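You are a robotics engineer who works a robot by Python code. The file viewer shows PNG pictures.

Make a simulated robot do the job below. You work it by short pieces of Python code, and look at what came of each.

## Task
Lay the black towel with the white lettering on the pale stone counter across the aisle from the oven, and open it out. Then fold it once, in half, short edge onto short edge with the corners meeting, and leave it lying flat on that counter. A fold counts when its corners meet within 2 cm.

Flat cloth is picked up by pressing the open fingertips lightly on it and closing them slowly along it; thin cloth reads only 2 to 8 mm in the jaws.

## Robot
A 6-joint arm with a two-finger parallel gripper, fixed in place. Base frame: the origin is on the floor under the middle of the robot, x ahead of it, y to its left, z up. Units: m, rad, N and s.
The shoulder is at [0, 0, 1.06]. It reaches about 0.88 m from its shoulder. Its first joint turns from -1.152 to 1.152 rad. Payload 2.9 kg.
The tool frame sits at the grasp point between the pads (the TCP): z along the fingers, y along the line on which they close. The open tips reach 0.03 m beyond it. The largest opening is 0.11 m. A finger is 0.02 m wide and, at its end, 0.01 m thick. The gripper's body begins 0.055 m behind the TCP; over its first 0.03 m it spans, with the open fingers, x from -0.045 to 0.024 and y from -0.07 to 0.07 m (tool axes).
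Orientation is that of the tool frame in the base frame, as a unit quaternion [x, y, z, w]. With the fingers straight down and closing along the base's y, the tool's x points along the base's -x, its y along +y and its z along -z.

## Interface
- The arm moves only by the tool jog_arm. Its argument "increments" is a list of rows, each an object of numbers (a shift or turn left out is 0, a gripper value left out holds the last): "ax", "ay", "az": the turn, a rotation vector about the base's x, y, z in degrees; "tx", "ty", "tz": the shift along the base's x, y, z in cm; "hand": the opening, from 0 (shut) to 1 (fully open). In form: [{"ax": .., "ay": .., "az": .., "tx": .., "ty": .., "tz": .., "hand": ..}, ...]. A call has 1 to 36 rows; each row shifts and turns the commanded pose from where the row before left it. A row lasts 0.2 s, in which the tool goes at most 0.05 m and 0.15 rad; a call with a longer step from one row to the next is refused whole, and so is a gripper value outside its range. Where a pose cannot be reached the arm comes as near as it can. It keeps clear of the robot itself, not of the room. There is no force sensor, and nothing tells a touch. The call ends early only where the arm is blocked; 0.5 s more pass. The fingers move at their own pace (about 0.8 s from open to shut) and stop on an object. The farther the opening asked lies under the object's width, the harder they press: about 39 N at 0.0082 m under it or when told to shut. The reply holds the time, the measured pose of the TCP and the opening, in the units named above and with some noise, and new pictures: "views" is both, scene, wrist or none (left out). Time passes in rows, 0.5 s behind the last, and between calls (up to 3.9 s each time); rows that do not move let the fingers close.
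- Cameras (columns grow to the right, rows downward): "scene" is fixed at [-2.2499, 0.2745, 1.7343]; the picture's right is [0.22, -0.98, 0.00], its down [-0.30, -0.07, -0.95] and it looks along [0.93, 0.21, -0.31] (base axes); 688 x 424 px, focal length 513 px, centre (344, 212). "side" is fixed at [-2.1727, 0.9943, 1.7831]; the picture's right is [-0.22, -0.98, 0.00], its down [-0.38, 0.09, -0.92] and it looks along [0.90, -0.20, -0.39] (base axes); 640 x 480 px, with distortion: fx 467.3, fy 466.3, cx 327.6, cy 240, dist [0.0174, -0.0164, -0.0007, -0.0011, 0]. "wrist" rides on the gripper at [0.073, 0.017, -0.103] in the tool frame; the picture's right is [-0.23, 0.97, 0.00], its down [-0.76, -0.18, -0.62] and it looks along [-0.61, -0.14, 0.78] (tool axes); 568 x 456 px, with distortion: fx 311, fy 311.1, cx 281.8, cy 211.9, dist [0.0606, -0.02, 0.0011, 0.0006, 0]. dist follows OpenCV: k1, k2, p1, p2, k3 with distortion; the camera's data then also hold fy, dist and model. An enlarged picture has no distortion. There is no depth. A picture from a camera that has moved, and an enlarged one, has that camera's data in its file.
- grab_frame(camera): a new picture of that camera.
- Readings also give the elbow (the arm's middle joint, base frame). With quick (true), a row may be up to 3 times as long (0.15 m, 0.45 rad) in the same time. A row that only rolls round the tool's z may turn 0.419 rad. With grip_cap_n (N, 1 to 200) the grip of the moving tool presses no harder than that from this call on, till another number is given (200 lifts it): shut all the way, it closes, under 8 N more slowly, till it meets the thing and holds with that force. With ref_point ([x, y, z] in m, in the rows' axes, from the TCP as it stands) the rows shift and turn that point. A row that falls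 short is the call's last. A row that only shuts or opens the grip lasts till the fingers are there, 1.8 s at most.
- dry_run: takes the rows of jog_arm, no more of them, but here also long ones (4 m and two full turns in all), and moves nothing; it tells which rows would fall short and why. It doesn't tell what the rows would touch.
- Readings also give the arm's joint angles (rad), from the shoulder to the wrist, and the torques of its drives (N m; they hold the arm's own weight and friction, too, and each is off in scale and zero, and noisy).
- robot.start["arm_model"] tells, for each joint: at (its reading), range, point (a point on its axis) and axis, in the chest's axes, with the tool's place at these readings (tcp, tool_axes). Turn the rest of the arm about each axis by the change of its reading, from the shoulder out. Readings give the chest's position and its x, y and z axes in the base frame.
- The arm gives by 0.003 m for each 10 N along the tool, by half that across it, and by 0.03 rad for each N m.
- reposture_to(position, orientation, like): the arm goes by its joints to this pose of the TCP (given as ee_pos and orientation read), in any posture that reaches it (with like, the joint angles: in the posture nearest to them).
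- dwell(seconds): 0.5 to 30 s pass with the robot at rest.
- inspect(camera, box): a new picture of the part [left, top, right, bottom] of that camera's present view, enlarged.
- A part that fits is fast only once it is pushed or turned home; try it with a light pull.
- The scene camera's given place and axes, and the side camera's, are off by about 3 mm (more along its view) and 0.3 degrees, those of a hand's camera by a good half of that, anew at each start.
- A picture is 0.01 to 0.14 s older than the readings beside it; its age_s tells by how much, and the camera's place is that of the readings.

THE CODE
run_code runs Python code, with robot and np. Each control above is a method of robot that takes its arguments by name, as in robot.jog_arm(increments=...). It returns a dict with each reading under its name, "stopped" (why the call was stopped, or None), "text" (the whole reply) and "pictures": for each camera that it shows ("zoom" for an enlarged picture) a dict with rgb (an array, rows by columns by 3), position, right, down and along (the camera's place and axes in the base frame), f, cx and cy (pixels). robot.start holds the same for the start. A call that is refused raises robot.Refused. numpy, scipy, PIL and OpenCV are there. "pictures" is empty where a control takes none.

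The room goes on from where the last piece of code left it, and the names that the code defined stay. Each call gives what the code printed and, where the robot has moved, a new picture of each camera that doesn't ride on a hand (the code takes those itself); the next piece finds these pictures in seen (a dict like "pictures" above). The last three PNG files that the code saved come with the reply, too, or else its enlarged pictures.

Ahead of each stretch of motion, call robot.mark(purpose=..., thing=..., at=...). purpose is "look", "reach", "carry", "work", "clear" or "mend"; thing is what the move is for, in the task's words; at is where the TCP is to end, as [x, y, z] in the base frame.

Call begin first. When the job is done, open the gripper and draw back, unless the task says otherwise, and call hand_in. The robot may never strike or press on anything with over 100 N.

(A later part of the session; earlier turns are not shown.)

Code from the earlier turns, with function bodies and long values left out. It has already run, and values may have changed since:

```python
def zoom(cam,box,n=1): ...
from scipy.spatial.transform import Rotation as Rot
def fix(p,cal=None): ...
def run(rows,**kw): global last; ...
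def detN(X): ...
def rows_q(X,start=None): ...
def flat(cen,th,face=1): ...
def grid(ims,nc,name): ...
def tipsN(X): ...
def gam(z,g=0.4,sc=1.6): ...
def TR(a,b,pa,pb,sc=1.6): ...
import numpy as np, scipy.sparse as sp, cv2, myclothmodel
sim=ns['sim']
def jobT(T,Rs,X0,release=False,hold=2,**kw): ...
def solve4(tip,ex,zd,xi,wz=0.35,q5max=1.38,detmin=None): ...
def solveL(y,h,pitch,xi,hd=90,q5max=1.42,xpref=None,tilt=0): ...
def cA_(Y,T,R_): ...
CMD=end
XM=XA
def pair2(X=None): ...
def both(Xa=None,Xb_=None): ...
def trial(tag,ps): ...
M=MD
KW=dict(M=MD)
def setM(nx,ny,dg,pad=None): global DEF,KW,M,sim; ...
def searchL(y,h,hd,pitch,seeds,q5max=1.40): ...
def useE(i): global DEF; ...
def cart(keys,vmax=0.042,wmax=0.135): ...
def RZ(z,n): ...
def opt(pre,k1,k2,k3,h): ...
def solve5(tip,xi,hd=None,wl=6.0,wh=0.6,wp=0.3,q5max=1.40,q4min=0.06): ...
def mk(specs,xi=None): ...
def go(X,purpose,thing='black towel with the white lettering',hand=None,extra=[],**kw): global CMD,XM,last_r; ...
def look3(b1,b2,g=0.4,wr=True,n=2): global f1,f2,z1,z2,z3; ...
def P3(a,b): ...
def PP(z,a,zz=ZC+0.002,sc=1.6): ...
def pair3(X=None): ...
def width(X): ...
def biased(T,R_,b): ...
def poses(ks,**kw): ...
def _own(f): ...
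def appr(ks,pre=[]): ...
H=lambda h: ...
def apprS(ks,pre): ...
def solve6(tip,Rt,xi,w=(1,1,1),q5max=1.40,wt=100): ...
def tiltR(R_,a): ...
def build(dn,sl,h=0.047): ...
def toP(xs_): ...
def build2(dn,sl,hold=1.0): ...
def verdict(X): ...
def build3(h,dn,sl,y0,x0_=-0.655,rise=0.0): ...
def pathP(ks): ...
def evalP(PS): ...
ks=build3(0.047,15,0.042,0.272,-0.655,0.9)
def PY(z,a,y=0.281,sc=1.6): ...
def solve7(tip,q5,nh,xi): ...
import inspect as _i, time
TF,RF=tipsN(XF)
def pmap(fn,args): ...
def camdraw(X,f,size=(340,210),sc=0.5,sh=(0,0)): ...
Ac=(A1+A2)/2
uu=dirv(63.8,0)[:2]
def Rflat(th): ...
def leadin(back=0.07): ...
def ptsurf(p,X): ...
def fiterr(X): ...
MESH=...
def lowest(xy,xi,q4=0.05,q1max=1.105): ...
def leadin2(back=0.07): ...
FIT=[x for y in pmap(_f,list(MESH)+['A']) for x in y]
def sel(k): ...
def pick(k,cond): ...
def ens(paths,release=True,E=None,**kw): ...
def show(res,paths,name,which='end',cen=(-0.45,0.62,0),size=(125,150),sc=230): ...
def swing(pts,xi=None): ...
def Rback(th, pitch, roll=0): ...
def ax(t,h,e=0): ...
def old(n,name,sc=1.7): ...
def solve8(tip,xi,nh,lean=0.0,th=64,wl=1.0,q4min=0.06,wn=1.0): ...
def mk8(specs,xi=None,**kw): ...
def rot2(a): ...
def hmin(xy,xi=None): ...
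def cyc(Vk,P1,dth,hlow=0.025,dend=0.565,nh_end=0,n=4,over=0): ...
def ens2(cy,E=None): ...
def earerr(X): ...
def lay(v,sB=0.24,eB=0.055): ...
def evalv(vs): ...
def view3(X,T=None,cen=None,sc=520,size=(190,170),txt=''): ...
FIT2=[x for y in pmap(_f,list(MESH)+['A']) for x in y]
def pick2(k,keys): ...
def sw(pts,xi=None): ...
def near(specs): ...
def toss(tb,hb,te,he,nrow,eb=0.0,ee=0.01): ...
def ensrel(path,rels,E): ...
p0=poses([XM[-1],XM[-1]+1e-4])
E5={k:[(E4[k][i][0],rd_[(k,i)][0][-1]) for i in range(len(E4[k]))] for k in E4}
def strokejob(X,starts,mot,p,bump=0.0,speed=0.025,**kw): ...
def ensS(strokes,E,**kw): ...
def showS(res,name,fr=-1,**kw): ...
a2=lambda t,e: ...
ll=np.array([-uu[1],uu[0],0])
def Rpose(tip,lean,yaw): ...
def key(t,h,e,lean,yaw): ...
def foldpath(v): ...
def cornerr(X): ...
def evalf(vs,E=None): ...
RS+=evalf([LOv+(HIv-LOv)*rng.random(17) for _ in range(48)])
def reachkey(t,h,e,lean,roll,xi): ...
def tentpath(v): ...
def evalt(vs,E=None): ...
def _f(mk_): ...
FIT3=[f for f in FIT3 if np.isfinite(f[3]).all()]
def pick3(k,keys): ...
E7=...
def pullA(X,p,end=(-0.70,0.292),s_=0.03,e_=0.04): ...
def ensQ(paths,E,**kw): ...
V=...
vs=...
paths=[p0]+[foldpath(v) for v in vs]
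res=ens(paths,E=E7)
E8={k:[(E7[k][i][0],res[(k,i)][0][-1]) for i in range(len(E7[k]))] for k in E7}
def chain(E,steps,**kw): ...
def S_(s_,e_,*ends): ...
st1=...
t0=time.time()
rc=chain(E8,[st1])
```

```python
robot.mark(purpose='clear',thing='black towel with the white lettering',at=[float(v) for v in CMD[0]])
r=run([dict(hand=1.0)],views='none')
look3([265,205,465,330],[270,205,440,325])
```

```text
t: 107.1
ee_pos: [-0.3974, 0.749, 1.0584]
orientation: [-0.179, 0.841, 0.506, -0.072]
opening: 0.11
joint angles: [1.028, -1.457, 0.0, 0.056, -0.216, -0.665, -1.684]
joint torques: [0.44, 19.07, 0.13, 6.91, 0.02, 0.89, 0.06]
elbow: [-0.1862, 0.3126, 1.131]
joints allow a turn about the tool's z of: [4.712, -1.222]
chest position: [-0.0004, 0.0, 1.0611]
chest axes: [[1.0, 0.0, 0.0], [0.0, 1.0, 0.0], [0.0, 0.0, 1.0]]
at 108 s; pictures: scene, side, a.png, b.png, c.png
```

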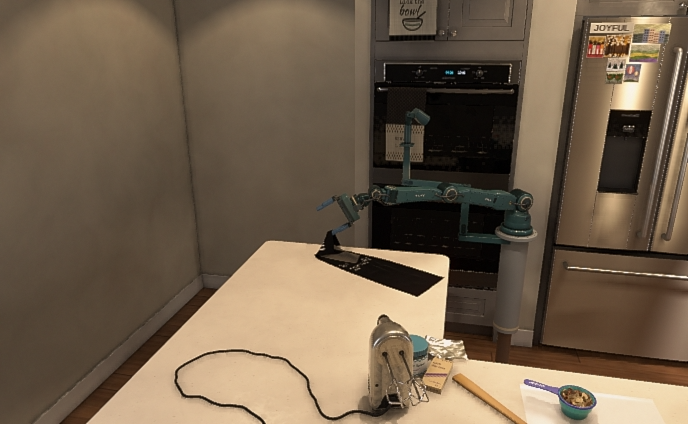

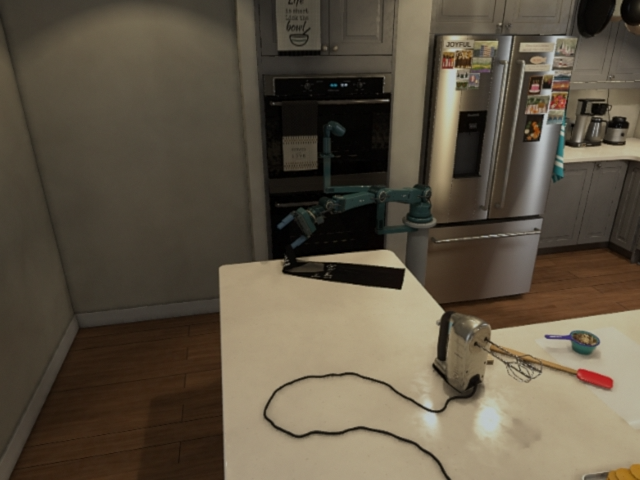

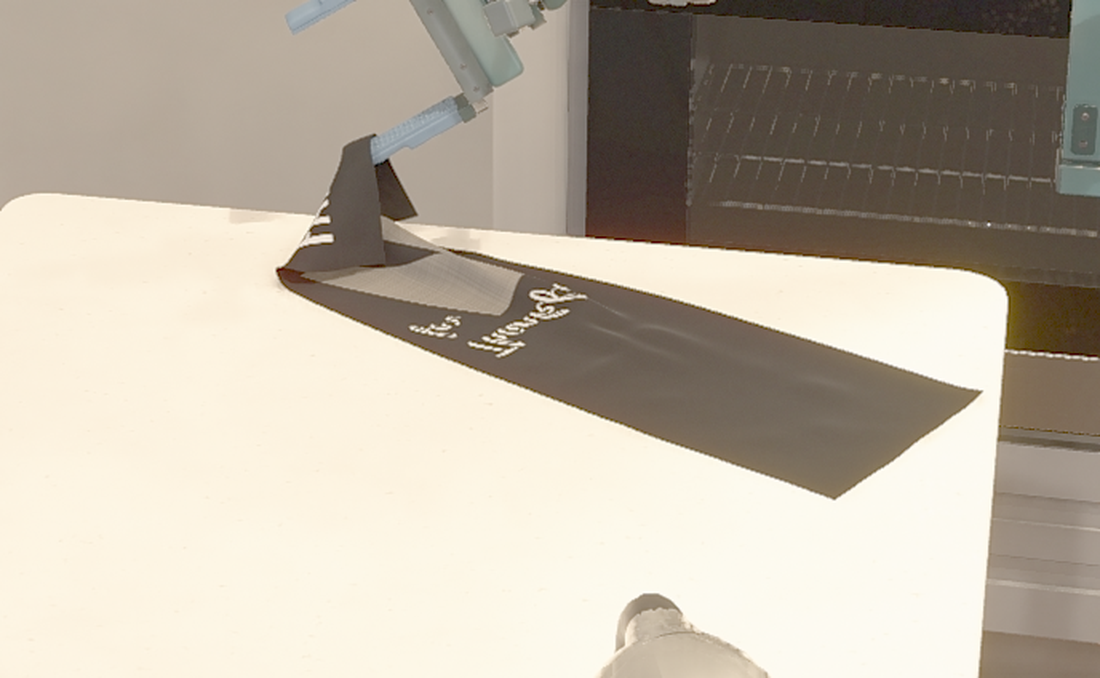

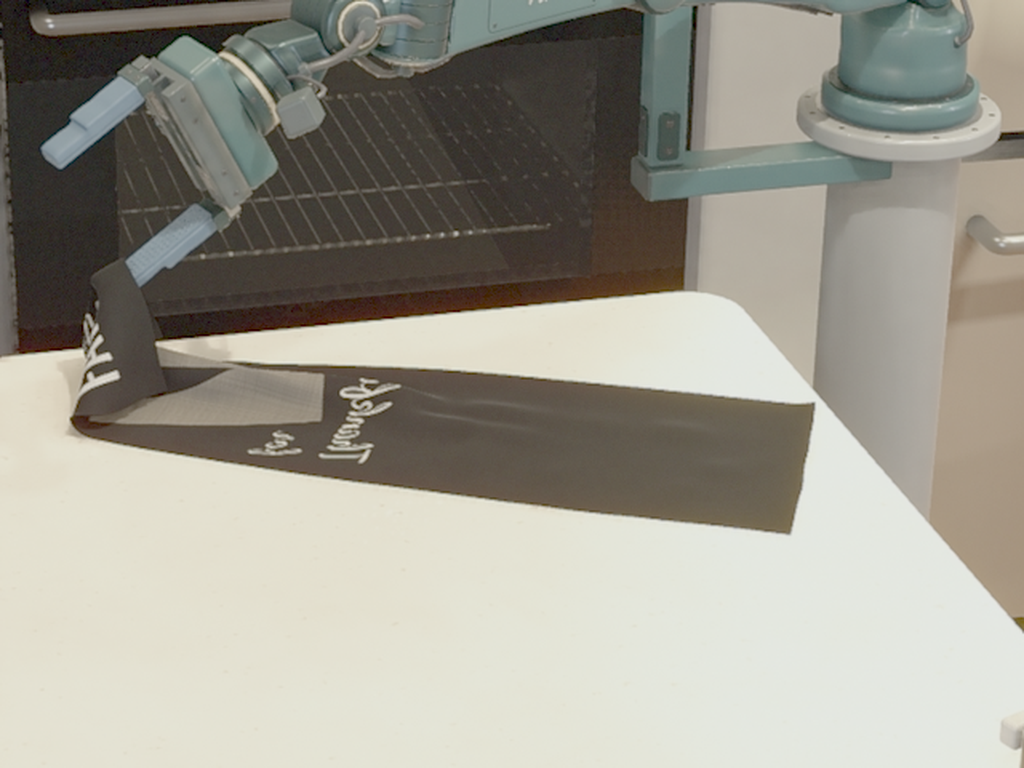

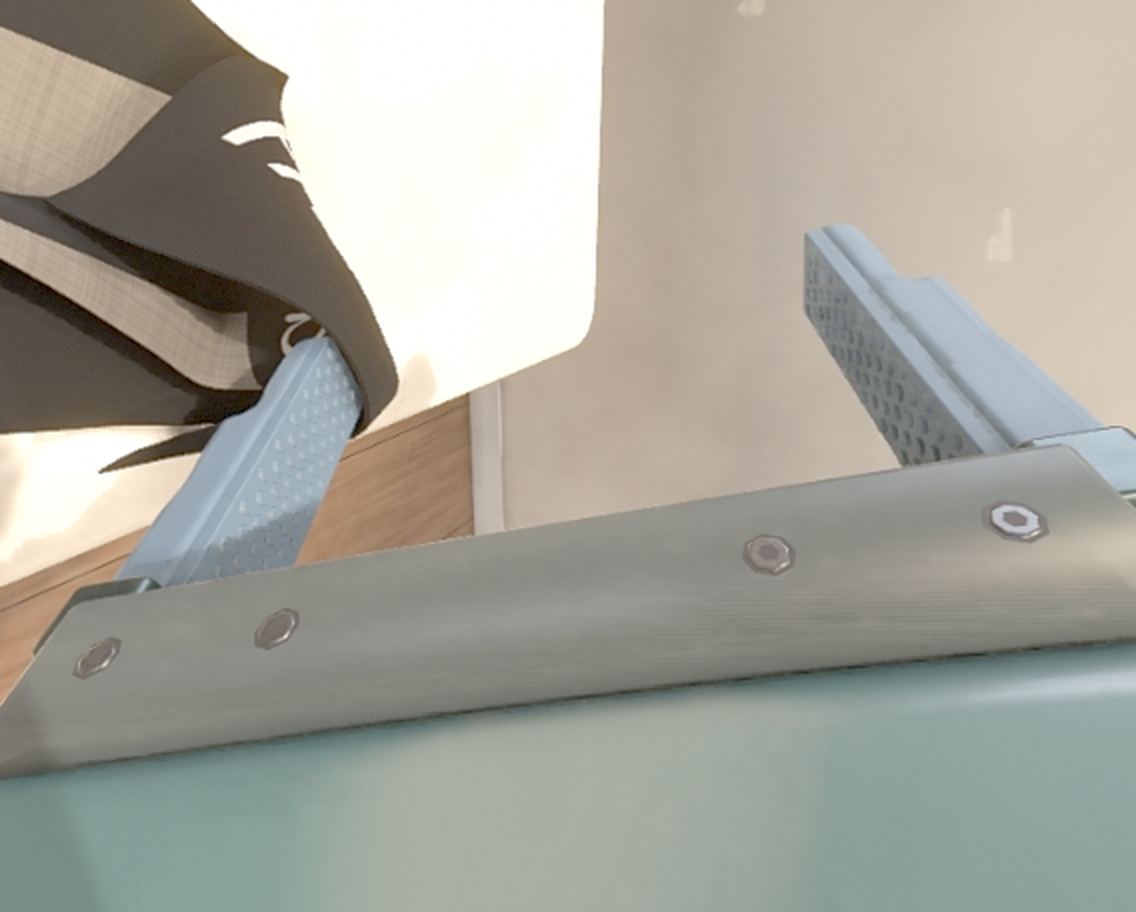

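```python
za=zoom('scene',[300,215,380,280],3); zb=zoom('side',[270,235,340,290],3); fa,fb=fix(za),fix(zb)
gam(za,0.35,1.6).save('a.png'); gam(zb,0.35,1.6).save('b.png')
zw=zoom('wrist',[0,0,260,260],2); gam(zw,0.5,1.6).save('c.png')
Rn=RF[-1]; print('lower tip',(TF[-1]-0.055*Rn[:,1]).round(4),Rn.round(3))
```

```text
lower tip [-0.3931  0.7502  0.9944] [[-0.925 -0.235 -0.298]
 [-0.374  0.426  0.824]
 [-0.066  0.874 -0.482]]
at 108 s; pictures: a.png, b.png, c.png
```

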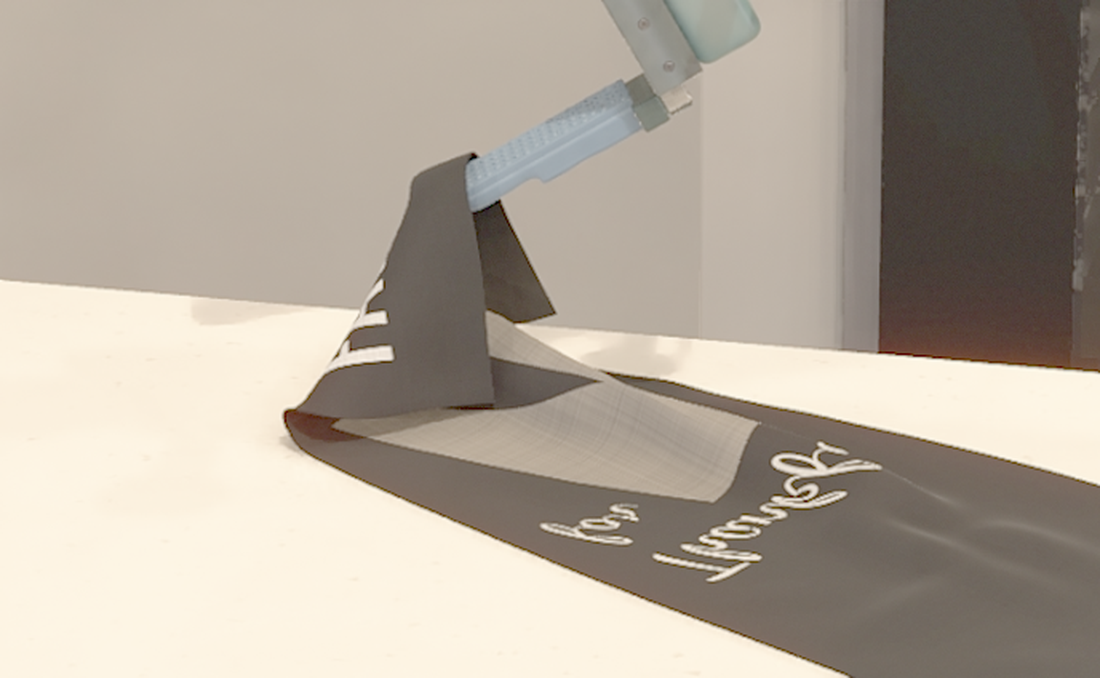

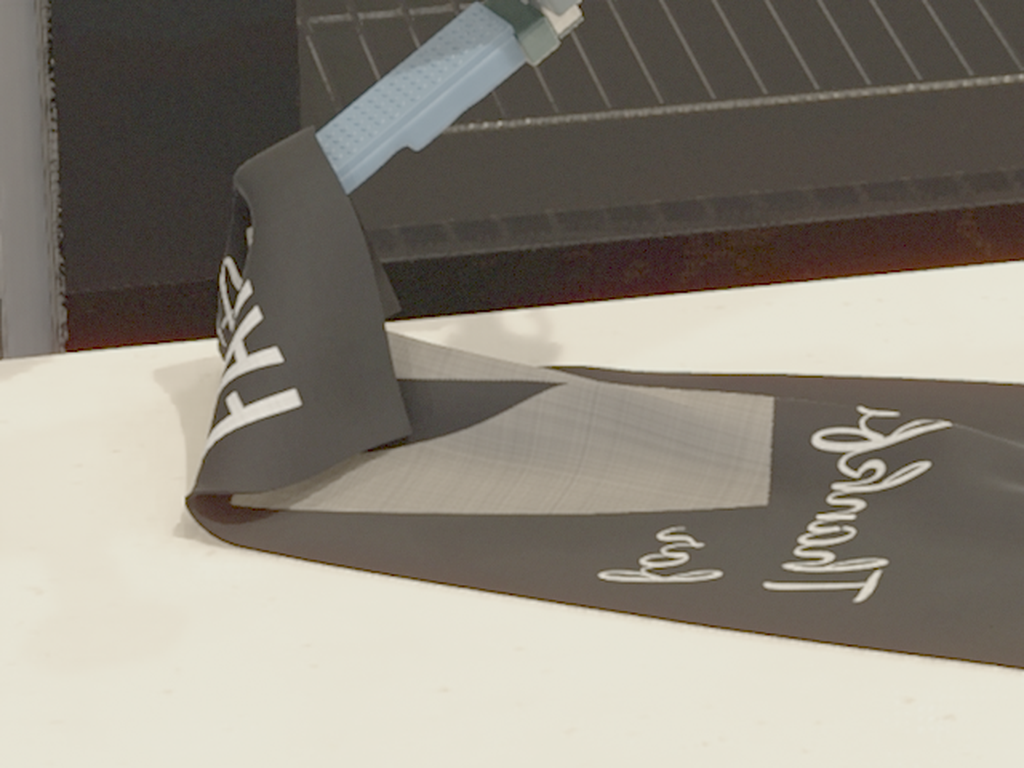

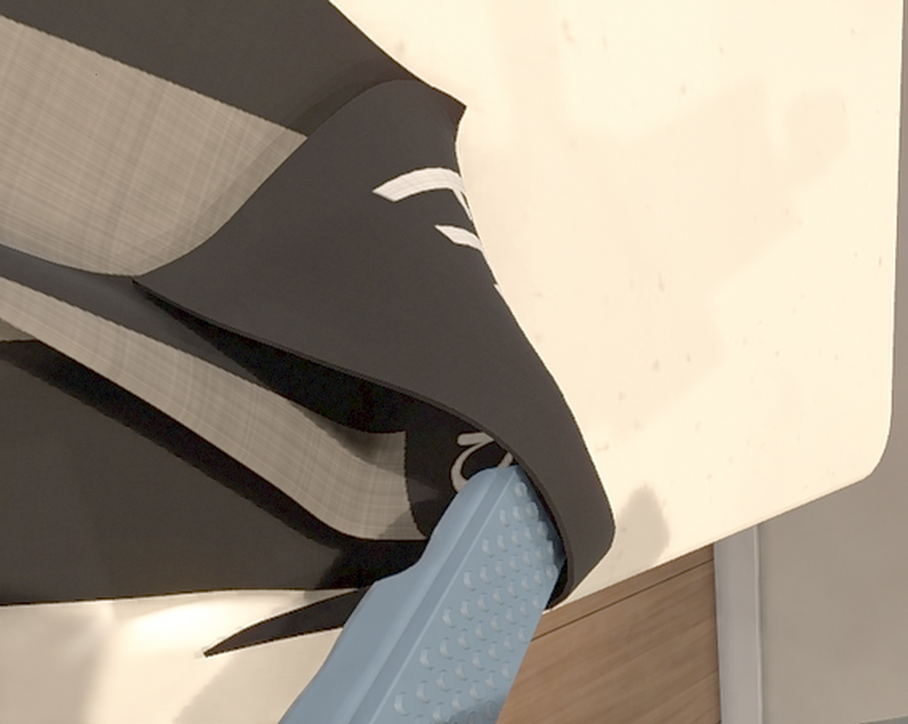

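```python
src='''
import numpy as np, scipy.sparse as sp
from scipy.spatial import cKDTree
f4=np.float32
ZC=0.9145; O=np.array([-0.55,0.5,ZC])
def cr(a,b): return np.stack([a[1]*b[2]-a[2]*b[1],a[2]*b[0]-a[0]*b[2],a[0]*b[1]-a[1]*b[0]])
def dot(a,b): return a[0]*b[0]+a[1]*b[1]+a[2]*b[2]
def prep(M):
    if hasattr(M,'pf'): return M.pf
    T=np.array(M.T); uv=M.uv; N=M.N; ed={}
    for t in T:
        for k in range(3): ed.setdefault(tuple(sorted((t[k],t[(k+1)%3]))),[]).append(t[(k+2)%3])
    E=np.array(list(ed)); l0=np.linalg.norm(uv[E[:,0]]-uv[E[:,1]],axis=1); c2=lambda a,b: abs(a[0]*b[1]-a[1]*b[0])
    m=np.zeros(N); np.add.at(m,T.ravel(),M.hx*M.hy/6); rows=[]
    for (a,b),o in ed.items():
        if len(o)<2: continue
        c,d=o; cot=lambda p,q,r: (uv[q]-uv[p])@(uv[r]-uv[p])/c2(uv[q]-uv[p],uv[r]-uv[p])
        ca,cb_,da,db=cot(a,b,c),cot(b,a,c),cot(a,b,d),cot(b,a,d); r=np.zeros(N); r[a]=cb_+db; r[b]=ca+da; r[c]=-(ca+cb_); r[d]=-(da+db); rows.append(r/np.sqrt(M.hx*M.hy))
    Hm=sp.csr_matrix(np.array(rows)); KB=(sp.diags(9.81/m)@(Hm.T@Hm)).tocsr().astype(f4)
    D=sp.csr_matrix((np.tile([1.,-1.],len(E)),E.ravel(),np.arange(len(E)+1)*2),shape=(len(E),N)).astype(f4)
    ke=1/(1/m[E[:,0]]+1/m[E[:,1]]); Dt=(sp.diags(1/m)@D.T@sp.diags(ke)).tocsr().astype(f4)
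    si=[np.c_[np.arange(N),np.arange(N),np.arange(N)]]; sw=[np.tile([1,0,0.],(N,1))]
    for f in (0.25,0.5,0.75): si.append(np.c_[E,E[:,0]]); sw.append(np.tile([f,1-f,0],(len(E),1)))
    for w in ([.5,.25,.25],[.25,.5,.25],[.25,.25,.5]): si.append(T); sw.append(np.tile(w,(len(T),1)))
    si=np.concatenate(si); sw=np.concatenate(sw); S=sp.csr_matrix((sw.ravel(),si.ravel(),np.arange(len(si)+1)*3),shape=(len(si),N)).astype(f4)
    M.pf=dict(E=E,l0=l0.astype(f4)[:,None],m=m,KB=KB,D=D,Dt=Dt,si=si,sw=sw.astype(f4),S=S,T=T,near=np.linalg.norm(uv[:,None]-uv[T].mean(1)[None],axis=2)<=1.25*M.hy); return M.pf
def simf(jobs,M,dt=0.0005,rec=0.2,rowdt=0.2,c=1.3,tau=0.06):
    """job: X0; tip (T,3), R (T,3,3), gap (T,) of the gripper per row; optional pin, K, rel; cb, kc, mu, mucc, muf, inf, extra"""
    P=prep(M); B=len(jobs); N=M.N; g=lambda k,d: np.array([j.get(k,d) for j in jobs],f4)
    cb3,mu,mucc,kc,inf,muf=g('cb',.015)**3,g('mu',.6),g('mucc',.6),g('kc',.3),g('inf',0),g('muf',1.2)
    X=np.ascontiguousarray(np.stack([j['X0']-O for j in jobs],-1).transpose(1,0,2),f4); V=np.zeros_like(X); Xf=X.reshape(3,-1); Vf=V.reshape(3,-1)
    T=max(rowdt*(len(j['tip'])-1)+j.get('extra',0.6) for j in jobs); n=int(T/dt); nr=int(T/rowdt)+3; pad=lambda A: np.concatenate([A,np.repeat(A[-1:],nr-len(A),0)])
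    G=np.stack([pad(np.c_[np.array(j['tip'])-O,np.array(j['R']).reshape(-1,9),np.broadcast_to(j['gap'],len(j['tip']))]) for j in jobs],1); g1=G[0].copy(); g2=g1.copy(); al=dt/(tau+dt)
    pj=[(b,j) for b,j in enumerate(jobs) if 'pin' in j]
    if pj:
        pi=np.concatenate([np.array(j['pin'])*B+b for b,j in pj]); rel=np.concatenate([np.full(len(j['pin']),j.get('rel',1e9)*rowdt) for b,j in pj]); K=(np.concatenate([pad(j['K']) for b,j in pj],1)-O).transpose(0,2,1); k1=Xf[:,pi].astype(float); k2=k1.copy()
    TT=P['T']; nT=len(TT); near=P['near']; side=np.zeros(N*B*nT,np.int8); last=np.zeros(0,int); th=f4(0.003); rr=f4(0.012); off=np.zeros((3,1,B),f4); off[2,0]=np.arange(B)*3
    lo=np.zeros((3,1,B),f4)-9; hi=np.zeros((3,1,B),f4); lo[1,0]=0.281+rr-O[1]-9*inf; hi[0,0]=-0.334-rr-O[0]+9*inf; hi[1,0]=1.049-rr-O[1]+9*inf; hi[2]=0.0015-rr
    muN=np.tile(mu,N); imr=np.repeat(M.hx*M.hy/P['m'],B).astype(f4); out=[]; C=None; k0=f4(0.22/dt**2); D,Dt,l0,KB,S=P['D'],P['Dt'],P['l0'],P['KB'],P['S']; kdc=np.sqrt(kc)
    hb=np.array([0.008,0.003,0.04]); Cf=None; gp=g2.copy()
    for s in range(n):
        t=s*dt/rowdt; r=int(t); gp=g2; g1=g1+al*(G[r]+(t-r)*(G[r+1]-G[r])-g1); g2=g2+al*(g1-g2)
        if s%48==0:
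            Y=(X+f4(0.012)*V+off); cen=(Y[:,TT[:,0]]+Y[:,TT[:,1]]+Y[:,TT[:,2]])/3
            R=cKDTree(Y.reshape(3,-1).T,balanced_tree=False,compact_nodes=False).sparse_distance_matrix(cKDTree(cen.reshape(3,-1).T,balanced_tree=False,compact_nodes=False),0.8*M.hy+0.003,output_type='ndarray')
            I_,t_=R['i'],R['j']//B; ok=~near[I_//B,t_]; I_,t_=I_[ok],t_[ok]; b_=I_%B; T_=TT[t_]*B+b_[:,None]; key=I_*nT+t_
            Rg=g2[:,3:12].reshape(B,3,3); Sp=np.stack([S@X[a] for a in range(3)],-1)-g2[None,:,:3]; L=np.einsum('sbi,bij->sbj',Sp,Rg); L[...,1]=np.abs(L[...,1])-g2[:,12]/2-0.005; L[...,2]+=0.042
            cs,cbb=np.where(np.linalg.norm(np.maximum(np.abs(L)-hb,0),axis=2)<0.022); ci3=P['si'][cs]*B+cbb[:,None]; cw=P['sw'][cs]
        if s%4==0:
            Cf=None
            if len(cs):
                Rg=g2[cbb,3:12].reshape(-1,3,3); p=(Xf[:,ci3]*cw).sum(2).T; L=np.einsum('ni,nij->nj',p-g2[cbb,:3],Rg); sy=np.sign(L[:,1]); L0=L.copy(); L[:,1]-=sy*(g2[cbb,12]/2+0.005); L[:,2]+=0.042
                q=np.abs(L)-hb; qq=np.maximum(q,0); dd=np.linalg.norm(qq,axis=1); ins=dd==0
                if ins.any(): qq[ins]=np.eye(3)[q[ins].argmax(1)]
                nl=qq*np.sign(L)/np.linalg.norm(qq,axis=1,keepdims=True); sd=dd+np.minimum(q.max(1),0)-0.0035; ok=np.where(sd<0.001)[0]
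                if len(ok):
                    m=len(ok); bb=cbb[ok]; fn_=np.einsum('nij,nj->in',Rg[ok],nl[ok]).astype(f4); dg=(g2-gp)[bb]/dt; fv=(dg[:,:3]+np.einsum('nij,nj->ni',dg[:,3:12].reshape(-1,3,3),L0[ok])+Rg[ok][:,:,1]*(sy[ok]*dg[:,12]/2)[:,None]).T.astype(f4)
                    Cf=sp.csr_matrix((cw[ok].ravel(),ci3[ok].ravel(),np.arange(m+1)*3),shape=(m,N*B)); Cft=Cf.T; load=Cft@np.ones(m,f4)*imr; sc=(1/np.maximum(Cf@load,1)).astype(f4); f0=(dot(p[ok].T,fn_)-sd[ok]).astype(f4); mf=muf[bb]; fvn=dot(fv,fn_)
        if s%8==0:
            if len(I_):
                a=Xf[:,T_[:,0]]; e1=Xf[:,T_[:,1]]-a; e2=Xf[:,T_[:,2]]-a; nn=cr(e1,e2); ar=np.sqrt(dot(nn,nn))+f4(1e-12); nn/=ar; d=Xf[:,I_]-a
                h=dot(d,nn); v=dot(cr(d,e2),nn)/ar; w=dot(cr(e1,d),nn)/ar; u=1-v-w; ok=np.where((np.abs(h)<th+0.004)&(np.minimum(np.minimum(u,v),w)>-0.12))[0]
            else: ok=[]
            if len(ok):
                m=len(ok); ky=key[ok]; old=side[ky]; hh=h[ok]; sg=np.where((old==0)|(np.abs(hh)>th+0.002),np.sign(hh),old).astype(np.int8); side[last]=0; side[ky]=sg; last=ky
                C=sp.csr_matrix((np.stack([np.ones(m,f4),-u[ok],-v[ok],-w[ok]],1).ravel(),np.c_[I_[ok],T_[ok]].ravel(),np.arange(m+1)*4),shape=(m,N*B)); Ct=C.T; Cn=nn[:,ok]*sg; mc=mucc[b_[ok]]
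            else: C=None; side[last]=0; last=np.zeros(0,int)
        if s%4==0:
            Y=X+f4(0.006)*V; F0=np.stack([KB@Y[a] for a in range(3)])*(-cb3)-f4(c)*V; F0[2]-=f4(9.81); F0*=f4(dt)
            Q=np.minimum(np.maximum(X,lo),hi).reshape(3,-1); dd=Xf-Q; ll=np.sqrt(dot(dd,dd))+f4(1e-12); ci=np.where(ll<rr+0.003)[0]; cn=dd[:,ci]/ll[ci]; cd=dot(Q[:,ci],cn)+rr; mi=muN[ci]
        Y=X+f4(0.6*dt)*V; d=np.stack([D@Y[a] for a in range(3)]); q=l0/np.sqrt(dot(d,d)+f4(1e-12))-1; q=np.minimum(q,q*kc); q*=k0*f4(dt); d*=q
        for a in range(3): V[a]+=Dt@d[a]
        V+=F0
        if C is not None:
            gx=np.stack([C@Xf[a] for a in range(3)]); rv=np.stack([C@Vf[a] for a in range(3)]); gg=dot(gx,Cn); vn=dot(rv,Cn); fn=np.maximum(f4(1e5)*(th-gg)-f4(150)*vn,0)*(gg<th)
            vt=rv-vn*Cn; ff=(fn*Cn-vt*np.minimum(mc*fn/(np.sqrt(dot(vt,vt))+f4(1e-9)),f4(250)))*f4(dt*0.5)
            for a in range(3): Vf[a]+=(Ct@ff[a])*imr
        if Cf is not None:
            gx=np.stack([Cf@Xf[a] for a in range(3)]); rv=np.stack([Cf@Vf[a] for a in range(3)])-fv; f0=f0+fvn*f4(dt); gg=dot(gx,fn_)-f0; vn=dot(rv,fn_); jn=np.maximum(np.minimum(-gg*f4(0.25/dt),f4(0.3))-vn,0)*(gg<0)
            vt=rv-vn*fn_; ff=(jn*fn_-vt*np.minimum(mf*jn/(np.sqrt(dot(vt,vt))+f4(1e-9)),1))*sc
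            for a in range(3): Vf[a]+=(Cft@ff[a])*imr
        if len(ci):
            Vc=Vf.take(ci,1); vn=dot(Vc,cn); gg=dot(Xf.take(ci,1),cn)-cd; jn=np.maximum(np.minimum(gg*f4(-1/dt),f4(0.2))-vn,0); vt=Vc-vn*cn
            Vc=(vn+jn)*cn+vt*np.maximum(1-mi*jn/(np.sqrt(dot(vt,vt))+f4(1e-12)),0)
            for a in range(3): Vf[a][ci]=Vc[a]
        if pj:
            k1+=al*(K[r]+(t-r)*(K[r+1]-K[r])-k1); k2+=al*(k1-k2); hd=rel>s*dt; Vf[:,pi[hd]]=((k2-Xf[:,pi])/dt)[:,hd]
        X+=f4(dt)*V
        if s%int(round(rec/dt))==0: out.append(X.transpose(2,1,0)+O)
    out.append(X.transpose(2,1,0)+O)
    return list(np.array(out,f4).transpose(1,0,2,3))
'''
nsF={}; exec(src,nsF); simf=nsF['simf']
OB2={}
for n_,a,b in [('B2',(494,407),(410,435)),('fold',(285,414),(188,500)),('apex',(473,153),(310,127)),('knee',(413,180),(234,178)),('crotch',(603,380),(561,384)),('wo',(715,502),(768,506)),('wi',(760,424),(774,398)),('B1',(555,315),(400,311))]:
    o=TR(a,b,fa,fb); OB2[n_]=o[0]; print(n_,o[0].round(4),round(o[1][0],4),'h',round(o[0][2]-ZC,4),'t',((o[0][:2]-Ac)@uu).round(3),'e',(-(o[0][:2]-Ac)@ll[:2]).round(3))
```

```text
B2 [-0.4304  0.7269  0.9206] 0.0003 h 0.0061 t 0.439 e 0.004
fold [-0.4681  0.7987  0.9262] 0.0004 h 0.0117 t 0.487 e -0.062
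apex [-0.38    0.7469  1.0028] 0.0004 h 0.0883 t 0.48 e 0.04
knee [-0.3816  0.7707  0.9897] 0.001 h 0.0752 t 0.5 e 0.028
crotch [-0.4404  0.6824  0.9387] 0.0008 h 0.0242 t 0.395 e 0.014
wo [-0.4882  0.6296  0.9152] 0.0006 h 0.0007 t 0.327 e -0.005
wi [-0.4523  0.6198  0.9323] 0.0002 h 0.0178 t 0.334 e 0.031
B1 [-0.3639  0.7187  0.9314] 0.0004 h 0.0169 t 0.461 e 0.067
at 108 s; pictures: none, as the robot has not moved
```

```python
def arc(p0,p1,n,hh): f=np.linspace(0,1,n)[:,None]; return p0+(p1-p0)*(0.5-0.5*np.cos(np.pi*f))+np.array([0,0,hh])*np.sin(np.pi*f)
def hoodjob(p):
    X0=flat(Ac+uu*0.2925,63.8); t0_=np.r_[Ac+uu*(0.585-0.011),ZC+0.0015]; low=TF[-1]-0.0533*Rn[:,1]
    Rv=Rback(63.8,-90); T,Rs=cart([(t0_,Rflat(63.8)),(ax(0.50,0.075,0.01),Rv),(ax(0.46,0.085,0.025),Rn),(low,Rn,1)],vmax=0.04,wmax=0.35); n=len(T)
    j=jobT(T,Rs,X0,hold=2,**p); K=j['K']; m=len(K); c1=np.r_[arc(X0[M.I[0,0]],OB2['B1'],n,0.05),[OB2['B1']]*2]; c2=np.r_[arc(X0[M.I[0,-1]],OB2['B2'],n,0.05),[OB2['B2']]*2]
    an=[M.I[-1,0],M.I[-1,-1]]; j['K']=np.concatenate([K,c1[:,None],c2[:,None],np.repeat(X0[an][None],m,0)],1); j['pin']=list(j['pin'])+[M.I[0,0],M.I[0,-1]]+an
    j['rel']=m; j['extra']=1.2; tips=np.repeat(TF[-1][None],m,0); tips[:n-2]-=0.08*Rn[:,2]; j.update(tip=tips,R=np.repeat(Rn[None],m,0),gap=0.11,inf=1); return j
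PS=[dict(cb=cb,kc=kc,mu=mu,mucc=mu) for cb,kc,mu in [(0.013,0.1,0.55),(0.016,0.3,0.7),(0.013,1.0,0.6),(0.019,0.1,0.7),(0.016,0.03,0.55),(0.016,1.0,0.55)]]
def _f(k):
    sel(k); r=simf([hoodjob(p) for p in PS],M); return [(k,p,x[-1],x[-8]) for p,x in zip(PS,r)]
t0=time.time(); HD=[x for y in pmap(_f,list(MESH)) for x in y]; print(time.time()-t0)
def herr(X): return np.array([np.linalg.norm(X[M.I[0,-1]]-OB2['B2']),np.linalg.norm(X[M.I[0,0]]-OB2['B1'])]+[ptsurf(OB2[k],X) for k in ('fold','apex','knee','crotch','wi')])
HE=[]
for h_ in HD: sel(h_[0]); HE.append(herr(h_[2]))
o=np.argsort([np.linalg.norm(e) for e in HE]); ims=[]
for i in o[:20]: print(i,HD[i][0],HD[i][1],(HE[i]*1000).round(0))
for i in o[:8]: sel(HD[i][0]); ims.append(np.hstack([camdraw(HD[i][2],fa,sc=0.45,size=(310,215)),camdraw(HD[i][2],fb,sc=0.45,size=(290,215))]))
grid(ims,2,'a.png')
```

```text
41.19514226913452
13 7a {'cb': 0.016, 'kc': 0.3, 'mu': 0.7, 'mucc': 0.7} [14. 42. 44.  6.  9. 11. 16.]
25 8u+ {'cb': 0.016, 'kc': 0.3, 'mu': 0.7, 'mucc': 0.7} [15. 39. 24. 32. 27. 23. 16.]
1 7u- {'cb': 0.016, 'kc': 0.3, 'mu': 0.7, 'mucc': 0.7} [36. 29. 45.  6.  4. 23. 16.]
29 8u+ {'cb': 0.016, 'kc': 1.0, 'mu': 0.55, 'mucc': 0.55} [13. 26. 11. 46. 34. 23. 16.]
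35 8a {'cb': 0.016, 'kc': 1.0, 'mu': 0.55, 'mucc': 0.55} [ 7. 42. 17. 44. 32. 23. 16.]
19 8u- {'cb': 0.016, 'kc': 0.3, 'mu': 0.7, 'mucc': 0.7} [33. 38. 43. 34. 24. 21. 16.]
20 8u- {'cb': 0.013, 'kc': 1.0, 'mu': 0.6, 'mucc': 0.6} [39. 31. 22. 55. 38. 23. 16.]
6 7u+ {'cb': 0.013, 'kc': 0.1, 'mu': 0.55, 'mucc': 0.55} [48. 28. 20. 50. 39. 23. 16.]
14 7a {'cb': 0.013, 'kc': 1.0, 'mu': 0.6, 'mucc': 0.6} [37. 22.  4. 59. 49. 23. 16.]
8 7u+ {'cb': 0.013, 'kc': 1.0, 'mu': 0.6, 'mucc': 0.6} [29. 62.  7. 47. 31. 23. 16.]
17 7a {'cb': 0.016, 'kc': 1.0, 'mu': 0.55, 'mucc': 0.55} [14. 75. 21. 40. 29. 23. 16.]
27 8u+ {'cb': 0.019, 'kc': 0.1, 'mu': 0.7, 'mucc': 0.7} [37. 47. 11. 58. 51. 22. 16.]
9 7u+ {'cb': 0.019, 'kc': 0.1, 'mu': 0.7, 'mucc': 0.7} [38. 29. 21. 67. 58. 23. 16.]
18 8u- {'cb': 0.013, 'kc': 0.1, 'mu': 0.55, 'mucc': 0.55} [52. 32. 11. 63. 55. 23. 16.]
12 7a {'cb': 0.013, 'kc': 0.1, 'mu': 0.55, 'mucc': 0.55} [29. 69. 42. 51. 39. 23. 16.]
2 7u- {'cb': 0.013, 'kc': 1.0, 'mu': 0.6, 'mucc': 0.6} [16. 85. 23. 45. 41. 22. 16.]
0 7u- {'cb': 0.013, 'kc': 0.1, 'mu': 0.55, 'mucc': 0.55} [80. 28.  9. 54. 40. 23. 17.]
11 7u+ {'cb': 0.016, 'kc': 1.0, 'mu': 0.55, 'mucc': 0.55} [ 4. 79. 25. 54. 49. 19. 16.]
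7 7u+ {'cb': 0.016, 'kc': 0.3, 'mu': 0.7, 'mucc': 0.7} [33. 78.  7. 54. 44. 23. 16.]
34 8a {'cb': 0.016, 'kc': 0.03, 'mu': 0.55, 'mucc': 0.55} [38. 33. 11. 75. 64. 23. 16.]
at 108 s; pictures: a.png
```

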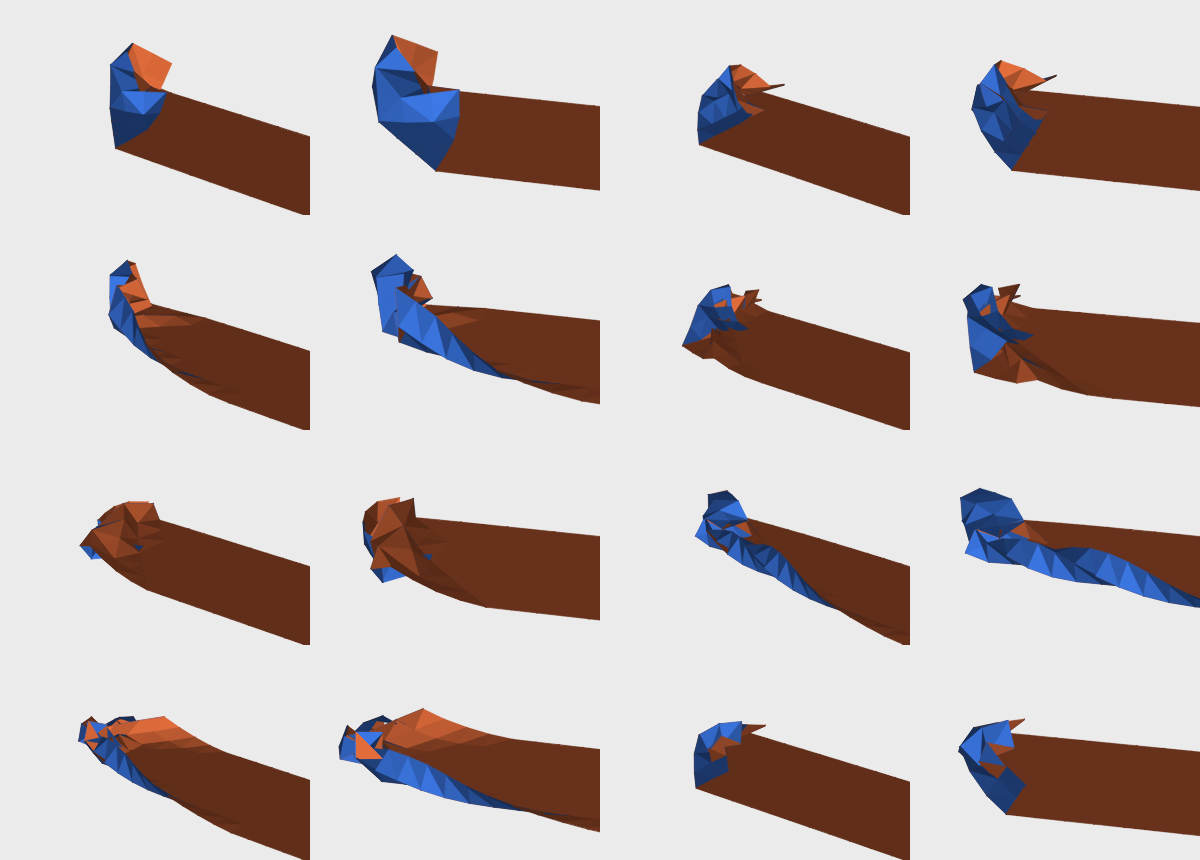

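```python
def openjob(p,X0):
    gap=np.r_[0.0034,np.linspace(0.0034,0.11,5),0.11,0.11]; m=len(gap); pin=M.pad; K=np.array([X0[pin]-(g-0.0034)/2*Rn[:,1] for g in gap])
    return dict(X0=X0,pin=pin,K=K,rel=m-0.5,extra=1.0,tip=np.repeat(TF[-1][None],m,0),R=np.repeat(Rn[None],m,0),gap=gap,inf=1,muf=1.5,**p)
ALL=[f for f in FIT+FIT2+FIT3 if f[0]!='A' and f[3][0]<0.036 and f[3][1]<0.062 and np.linalg.norm(f[3][2:])<0.062]; print(len(ALL),{k:sum(f[0]==k for f in ALL) for k in MESH})
def _f(k):
    sel(k); fs=sorted([f for f in ALL if f[0]==k],key=lambda f:np.linalg.norm(f[3]))[:16]
    if not fs: return []
    r=simf([openjob(f[1],f[2]) for f in fs],M); return [(k,f[1],x[-1],x[7]) for f,x in zip(fs,r)]
t0=time.time(); HD=[x for y in pmap(_f,list(MESH)) for x in y]; print(time.time()-t0)
HE=[]
for h_ in HD: sel(h_[0]); HE.append(herr(h_[2]))
o=np.argsort([np.linalg.norm(e) for e in HE]); ims=[]
for i in o[:20]: print(i,HD[i][0],HD[i][1],(HE[i]*1000).round(0))
for i in o[:8]: sel(HD[i][0]); ims.append(np.hstack([camdraw(HD[i][2],fa,sc=0.45,size=(310,215)),camdraw(HD[i][2],fb,sc=0.45,size=(290,215))]))
grid(ims,2,'a.png')
```

```text
59 {'7u-': 10, '7u+': 1, '7a': 7, '8u-': 23, '8u+': 16, '8a': 0, '9a': 2}
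36.06727075576782
36 8u+ {'cb': 0.012, 'kc': 0.04, 'mu': 0.42, 'mucc': 0.42} [20. 17. 11. 49. 34.  9. 16.]
40 8u+ {'cb': 0.015, 'kc': 0.04, 'mu': 0.62, 'mucc': 0.62} [18. 18. 14. 53. 36.  8. 16.]
39 8u+ {'cb': 0.015, 'kc': 0.04, 'mu': 0.52, 'mucc': 0.52} [16. 19. 12. 55. 38.  8. 16.]
41 8u+ {'cb': 0.015, 'kc': 0.04, 'mu': 0.42, 'mucc': 0.42} [20. 25. 10. 58. 39.  9. 16.]
33 8u- {'cb': 0.013, 'kc': 1.0, 'mu': 0.8, 'mucc': 0.8} [49. 36. 10. 49. 30.  8. 10.]
34 8u+ {'cb': 0.012, 'kc': 0.04, 'mu': 0.52, 'mucc': 0.52} [18. 40. 13. 68. 47.  9. 16.]
32 8u- {'cb': 0.014, 'kc': 0.01, 'mu': 0.7, 'mucc': 0.7} [72. 21. 15. 55. 43. 10. 16.]
17 7a {'cb': 0.018, 'kc': 1.0, 'mu': 0.55, 'mucc': 0.55} [25. 71.  9. 58. 36. 23. 16.]
18 8u- {'cb': 0.012, 'kc': 0.01, 'mu': 0.52, 'mucc': 0.52} [66. 16.  8. 63. 49.  9. 16.]
11 7a {'cb': 0.018, 'kc': 0.3, 'mu': 0.55, 'mucc': 0.55} [34. 60.  5. 65. 47. 23. 17.]
13 7a {'cb': 0.013, 'kc': 1.0, 'mu': 0.8, 'mucc': 0.8} [50. 76.  9. 46. 38. 23. 16.]
46 8u+ {'cb': 0.018, 'kc': 1.0, 'mu': 0.8, 'mucc': 0.8} [27. 23. 14. 79. 65. 23. 16.]
50 9a {'cb': 0.014, 'kc': 0.1, 'mu': 0.35, 'mucc': 0.35} [36. 29. 15. 78. 67. 23. 16.]
14 7a {'cb': 0.013, 'kc': 0.3, 'mu': 0.55, 'mucc': 0.55} [38. 18.  9. 79. 71. 23. 17.]
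15 7a {'cb': 0.018, 'kc': 1.0, 'mu': 0.8, 'mucc': 0.8} [21. 22. 10. 83. 72. 23. 16.]
49 8u+ {'cb': 0.013, 'kc': 1.0, 'mu': 0.8, 'mucc': 0.8} [36. 70. 38. 64. 46. 23. 16.]
12 7a {'cb': 0.013, 'kc': 1.0, 'mu': 1.1, 'mucc': 1.1} [18. 54. 10. 86. 69. 23. 17.]
9 7u- {'cb': 0.012, 'kc': 0.04, 'mu': 0.62, 'mucc': 0.62} [103.  18.   9.  54.  41.  23.  16.]
30 8u- {'cb': 0.013, 'kc': 1.0, 'mu': 0.55, 'mucc': 0.55} [98. 21. 19. 59. 51.  9.  4.]
6 7u- {'cb': 0.012, 'kc': 0.01, 'mu': 0.62, 'mucc': 0.62} [82. 42. 18. 69. 62. 15. 16.]
at 108 s; pictures: a.png
```

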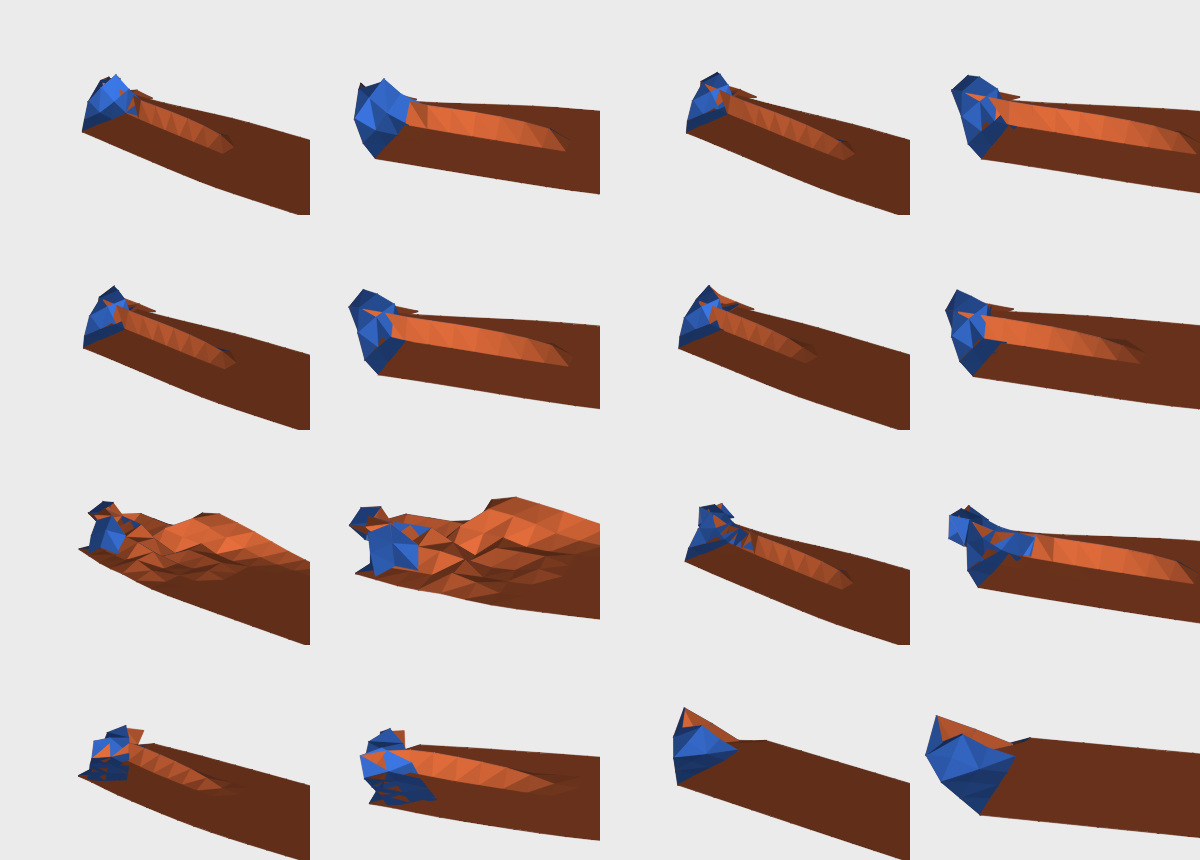

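```python
x0=XM[-1].copy()
def lowtip(X): T,R_=tipsN(X); return T-0.055*R_[:,:,1],R_
def flickX(d1,d6,d5,n2=0.6):
    x1=x0+np.array([d1,0,0,d5,d6,d5*0.75]); x2=x1+np.array([0,0.02,0,d5*0.4,d6*n2,d5*0.35]); return np.array([x0,x1,x2])
FL=[flickX(0.075,0.38,0.0),flickX(0.075,0.33,-0.25),flickX(0.03,0.42,0.0),flickX(0.075,0.25,-0.45)]
for X in FL:
    T,R_=lowtip(X); d=T[1]-T[0]; print(d.round(3),'head',np.degrees(np.arctan2(d[1],d[0])).round(0),'rot',Rot.from_matrix(R_[1]@R_[0].T).magnitude().round(2),T[2].round(3),detN(X).round(1))
idx=[36,40,39,33,18,17,46,50,14,15]; HS={}
for i in idx: HS.setdefault(HD[i][0],[]).append((HD[i][1],HD[i][3]))
def fj(X0,p,X,slow,dist):
    if slow>1: X=np.array([X[0]+(X[1]-X[0])*f for f in np.linspace(0,1,slow+1)]+[X[2]])
    T,_=lowtip(X); pin=[i for i in M.pad if M.uv[i,1]<1e-6]; K=X0[pin][None]+(T-T[0])[:,None]; K=np.r_[K[:1],K,K[-1:]]
    tt=np.arange(0,len(K)-1,0.0025); dd=np.interp(tt,np.arange(len(K)),np.linalg.norm(K[:,0]-K[0,0],axis=1)); a=0.0005/0.0605; y1=y2=0
    for t_,d_ in zip(tt,dd):
        y1+=a*(d_-y1); y2+=a*(y1-y2)
        if y2>dist: break
    return dict(X0=X0,pin=pin,K=K,rel=t_,extra=1.2,**p)
CASES=[(FL[0],1,0.0001),(FL[0],4,0.06),(FL[0],1,0.05),(FL[0],1,0.07),(FL[1],1,0.06),(FL[2],1,0.06),(FL[3],1,0.065)]
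def _g(k):
    sel(k); r=sim([fj(X0,p,*c) for p,X0 in HS[k] for c in CASES],**KW); return [r[i*len(CASES):(i+1)*len(CASES)] for i in range(len(HS[k]))]
ks=list(HS); o=pmap(_g,ks); rf={(k,i):v for k,vs in zip(ks,o) for i,v in enumerate(vs)}; showS(rf,'a.png',cen=(-0.43,0.73,0),sc=330,size=(115,140))
```

```text
Traceback (most recent call last):
  File "code172", line 7, in <module>
    T,R_=lowtip(X); d=T[1]-T[0]; print(d.round(3),'head',np.degrees(np.arctan2(d[1],d[0])).round(0),'rot',Rot.from_matrix(R_[1]@R_[0].T).magnitude().round(2),T[2].round(3),detN(X).round(1))
                                                                                                          ^^^^^^^^^^^^^^^^^^^^^^^^^^^^^^^^^^^^^^^^^^^^^^^^
AttributeError: 'float' object has no attribute 'round'
at 108 s; pictures: none, as the robot has not moved
```

```python
for X in FL:
    T,R_=lowtip(X); d=T[1]-T[0]; print(d.round(3),'head',np.degrees(np.arctan2(d[1],d[0])).round(0),'rot',round(Rot.from_matrix(R_[1]@R_[0].T).magnitude(),2),T[2].round(3),detN(X).round(1))
idx=[36,40,39,33,18,17,46,50,14,15]; HS={}
for i in idx: HS.setdefault(HD[i][0],[]).append((HD[i][1],HD[i][3]))
def fj(X0,p,X,slow,dist):
    if slow>1: X=np.array([X[0]+(X[1]-X[0])*f for f in np.linspace(0,1,slow+1)]+[X[2]])
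    T,_=lowtip(X); pin=[i for i in M.pad if M.uv[i,1]<1e-6]; K=X0[pin][None]+(T-T[0])[:,None]; K=np.r_[K[:1],K,K[-1:]]
    tt=np.arange(0,len(K)-1,0.0025); dd=np.interp(tt,np.arange(len(K)),np.linalg.norm(K[:,0]-K[0,0],axis=1)); a=0.0005/0.0605; y1=y2=0
    for t_,d_ in zip(tt,dd):
        y1+=a*(d_-y1); y2+=a*(y1-y2)
        if y2>dist: break
    return dict(X0=X0,pin=pin,K=K,rel=t_,extra=1.2,**p)
CASES=[(FL[0],1,0.0001),(FL[0],4,0.06),(FL[0],1,0.05),(FL[0],1,0.07),(FL[1],1,0.06),(FL[2],1,0.06),(FL[3],1,0.065)]
def _g(k):
    sel(k); r=sim([fj(X0,p,*c) for p,X0 in HS[k] for c in CASES],**KW); return [r[i*len(CASES):(i+1)*len(CASES)] for i in range(len(HS[k]))]
ks=list(HS); o=pmap(_g,ks); rf={(k,i):v for k,vs in zip(ks,o) for i,v in enumerate(vs)}; showS(rf,'a.png',cen=(-0.43,0.73,0),sc=330,size=(115,140))
```

```text
[0.048 0.073 0.077] head 56.0 rot 0.39 [-0.345  0.835  1.141] [-5.7 -7.4 -7.8]
[0.124 0.076 0.063] head 31.0 rot 0.44 [-0.233  0.836  1.117] [-5.7 -6.5 -7.2]
[0.011 0.06  0.086] head 79.0 rot 0.42 [-0.382  0.82   1.157] [-5.7 -7.5 -7.9]
[0.18  0.059 0.043] head 18.0 rot 0.52 [-0.154  0.803  1.082] [-5.7 -5.  -5.4]
at 108 s; pictures: a.png
```

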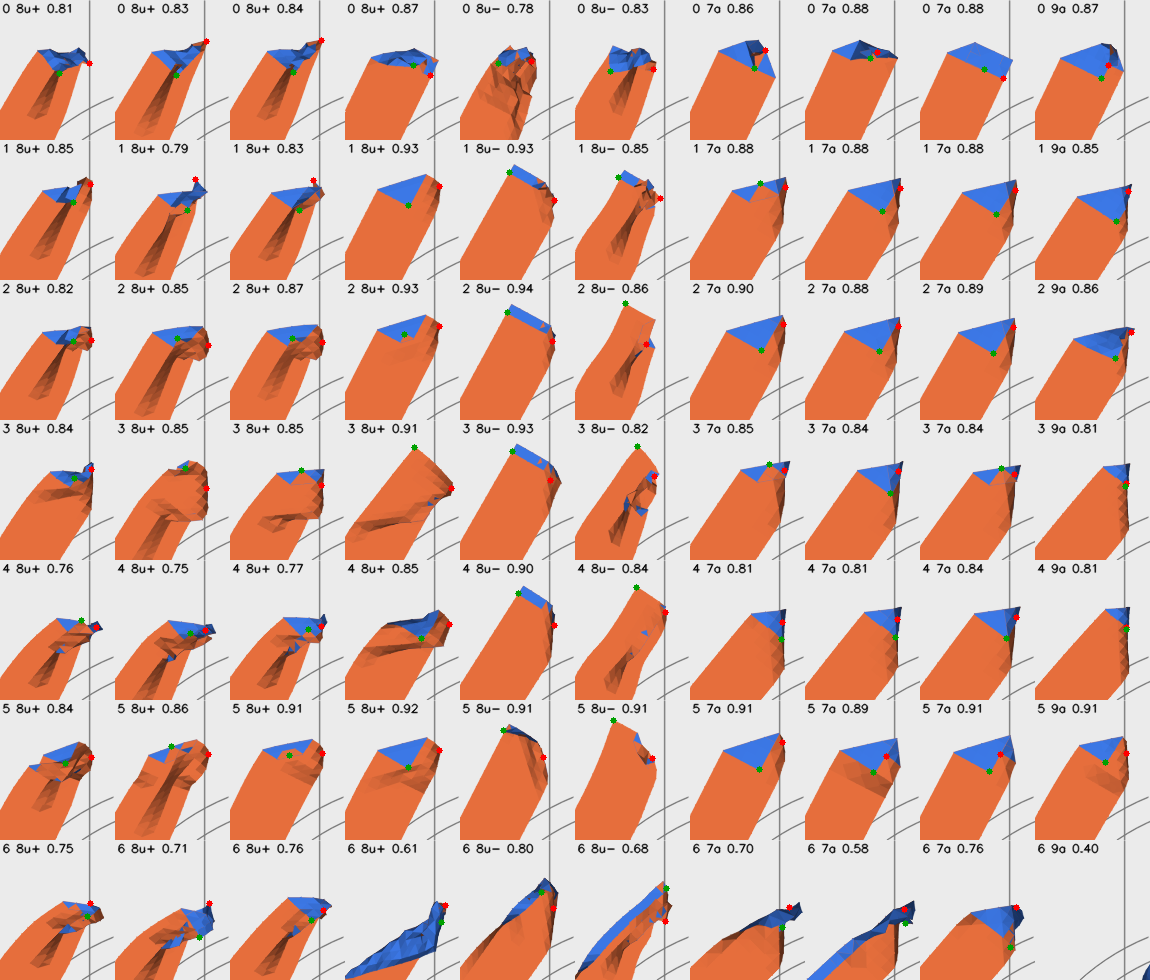

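```python
x1=x0+np.array([0.035,0,0,0,0.42,0]); x2=x1+np.array([0.005,0.06,0,0,0.07,0]); X=np.array([x1,x2])
print(lowtip(np.r_[[x0],X])[0].round(3)); rows,end=rows_q(X,CMD); print(rows)
d=robot.dry_run(increments=rows)['text']; print(d)
if 'every row is in reach' in d:
    r=go(X,'work',quick=True)
    look3([265,205,465,330],[270,205,440,325])
```

```text
[[-0.393  0.75   0.994]
 [-0.378  0.812  1.08 ]
 [-0.373  0.815  1.15 ]]
[{'ax': 22.907655585833687, 'ay': 7.323945120070948, 'az': -2.8687175170411496, 'tx': 2.233543145702005, 'ty': 3.7464165832174157, 'tz': 8.017671208119005}, {'ax': 6.845510615439445, 'ay': 2.8148859106554958, 'az': -0.4607801135477642, 'tx': 0.7640574681012535, 'ty': -0.3501259884502783, 'tz': 6.6034852686572165}]
every row is in reach
t: 109.4
ee_pos: [-0.3695, 0.7822, 1.203]
orientation: [-0.123, 0.68, 0.718, -0.079]
opening: 0.11
joint angles: [1.066, -1.44, 0.0, 0.148, -0.223, -0.229, -1.702]
joint torques: [0.17, 18.73, 0.08, 7.19, -0.01, 0.97, 0.02]
elbow: [-0.1726, 0.3133, 1.1355]
joints allow a turn about the tool's z of: [0.0, -1.222]
chest position: [-0.0004, 0.0, 1.0611]
chest axes: [[1.0, 0.0, 0.0], [0.0, 1.0, 0.0], [0.0, 0.0, 1.0]]
stopped: None  want [-0.3671  0.7828  1.2032] [ 1.067 -1.4    0.06  -0.22  -0.18  -1.689]
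at 110 s; pictures: scene, side, a.png, b.png, c.png
```

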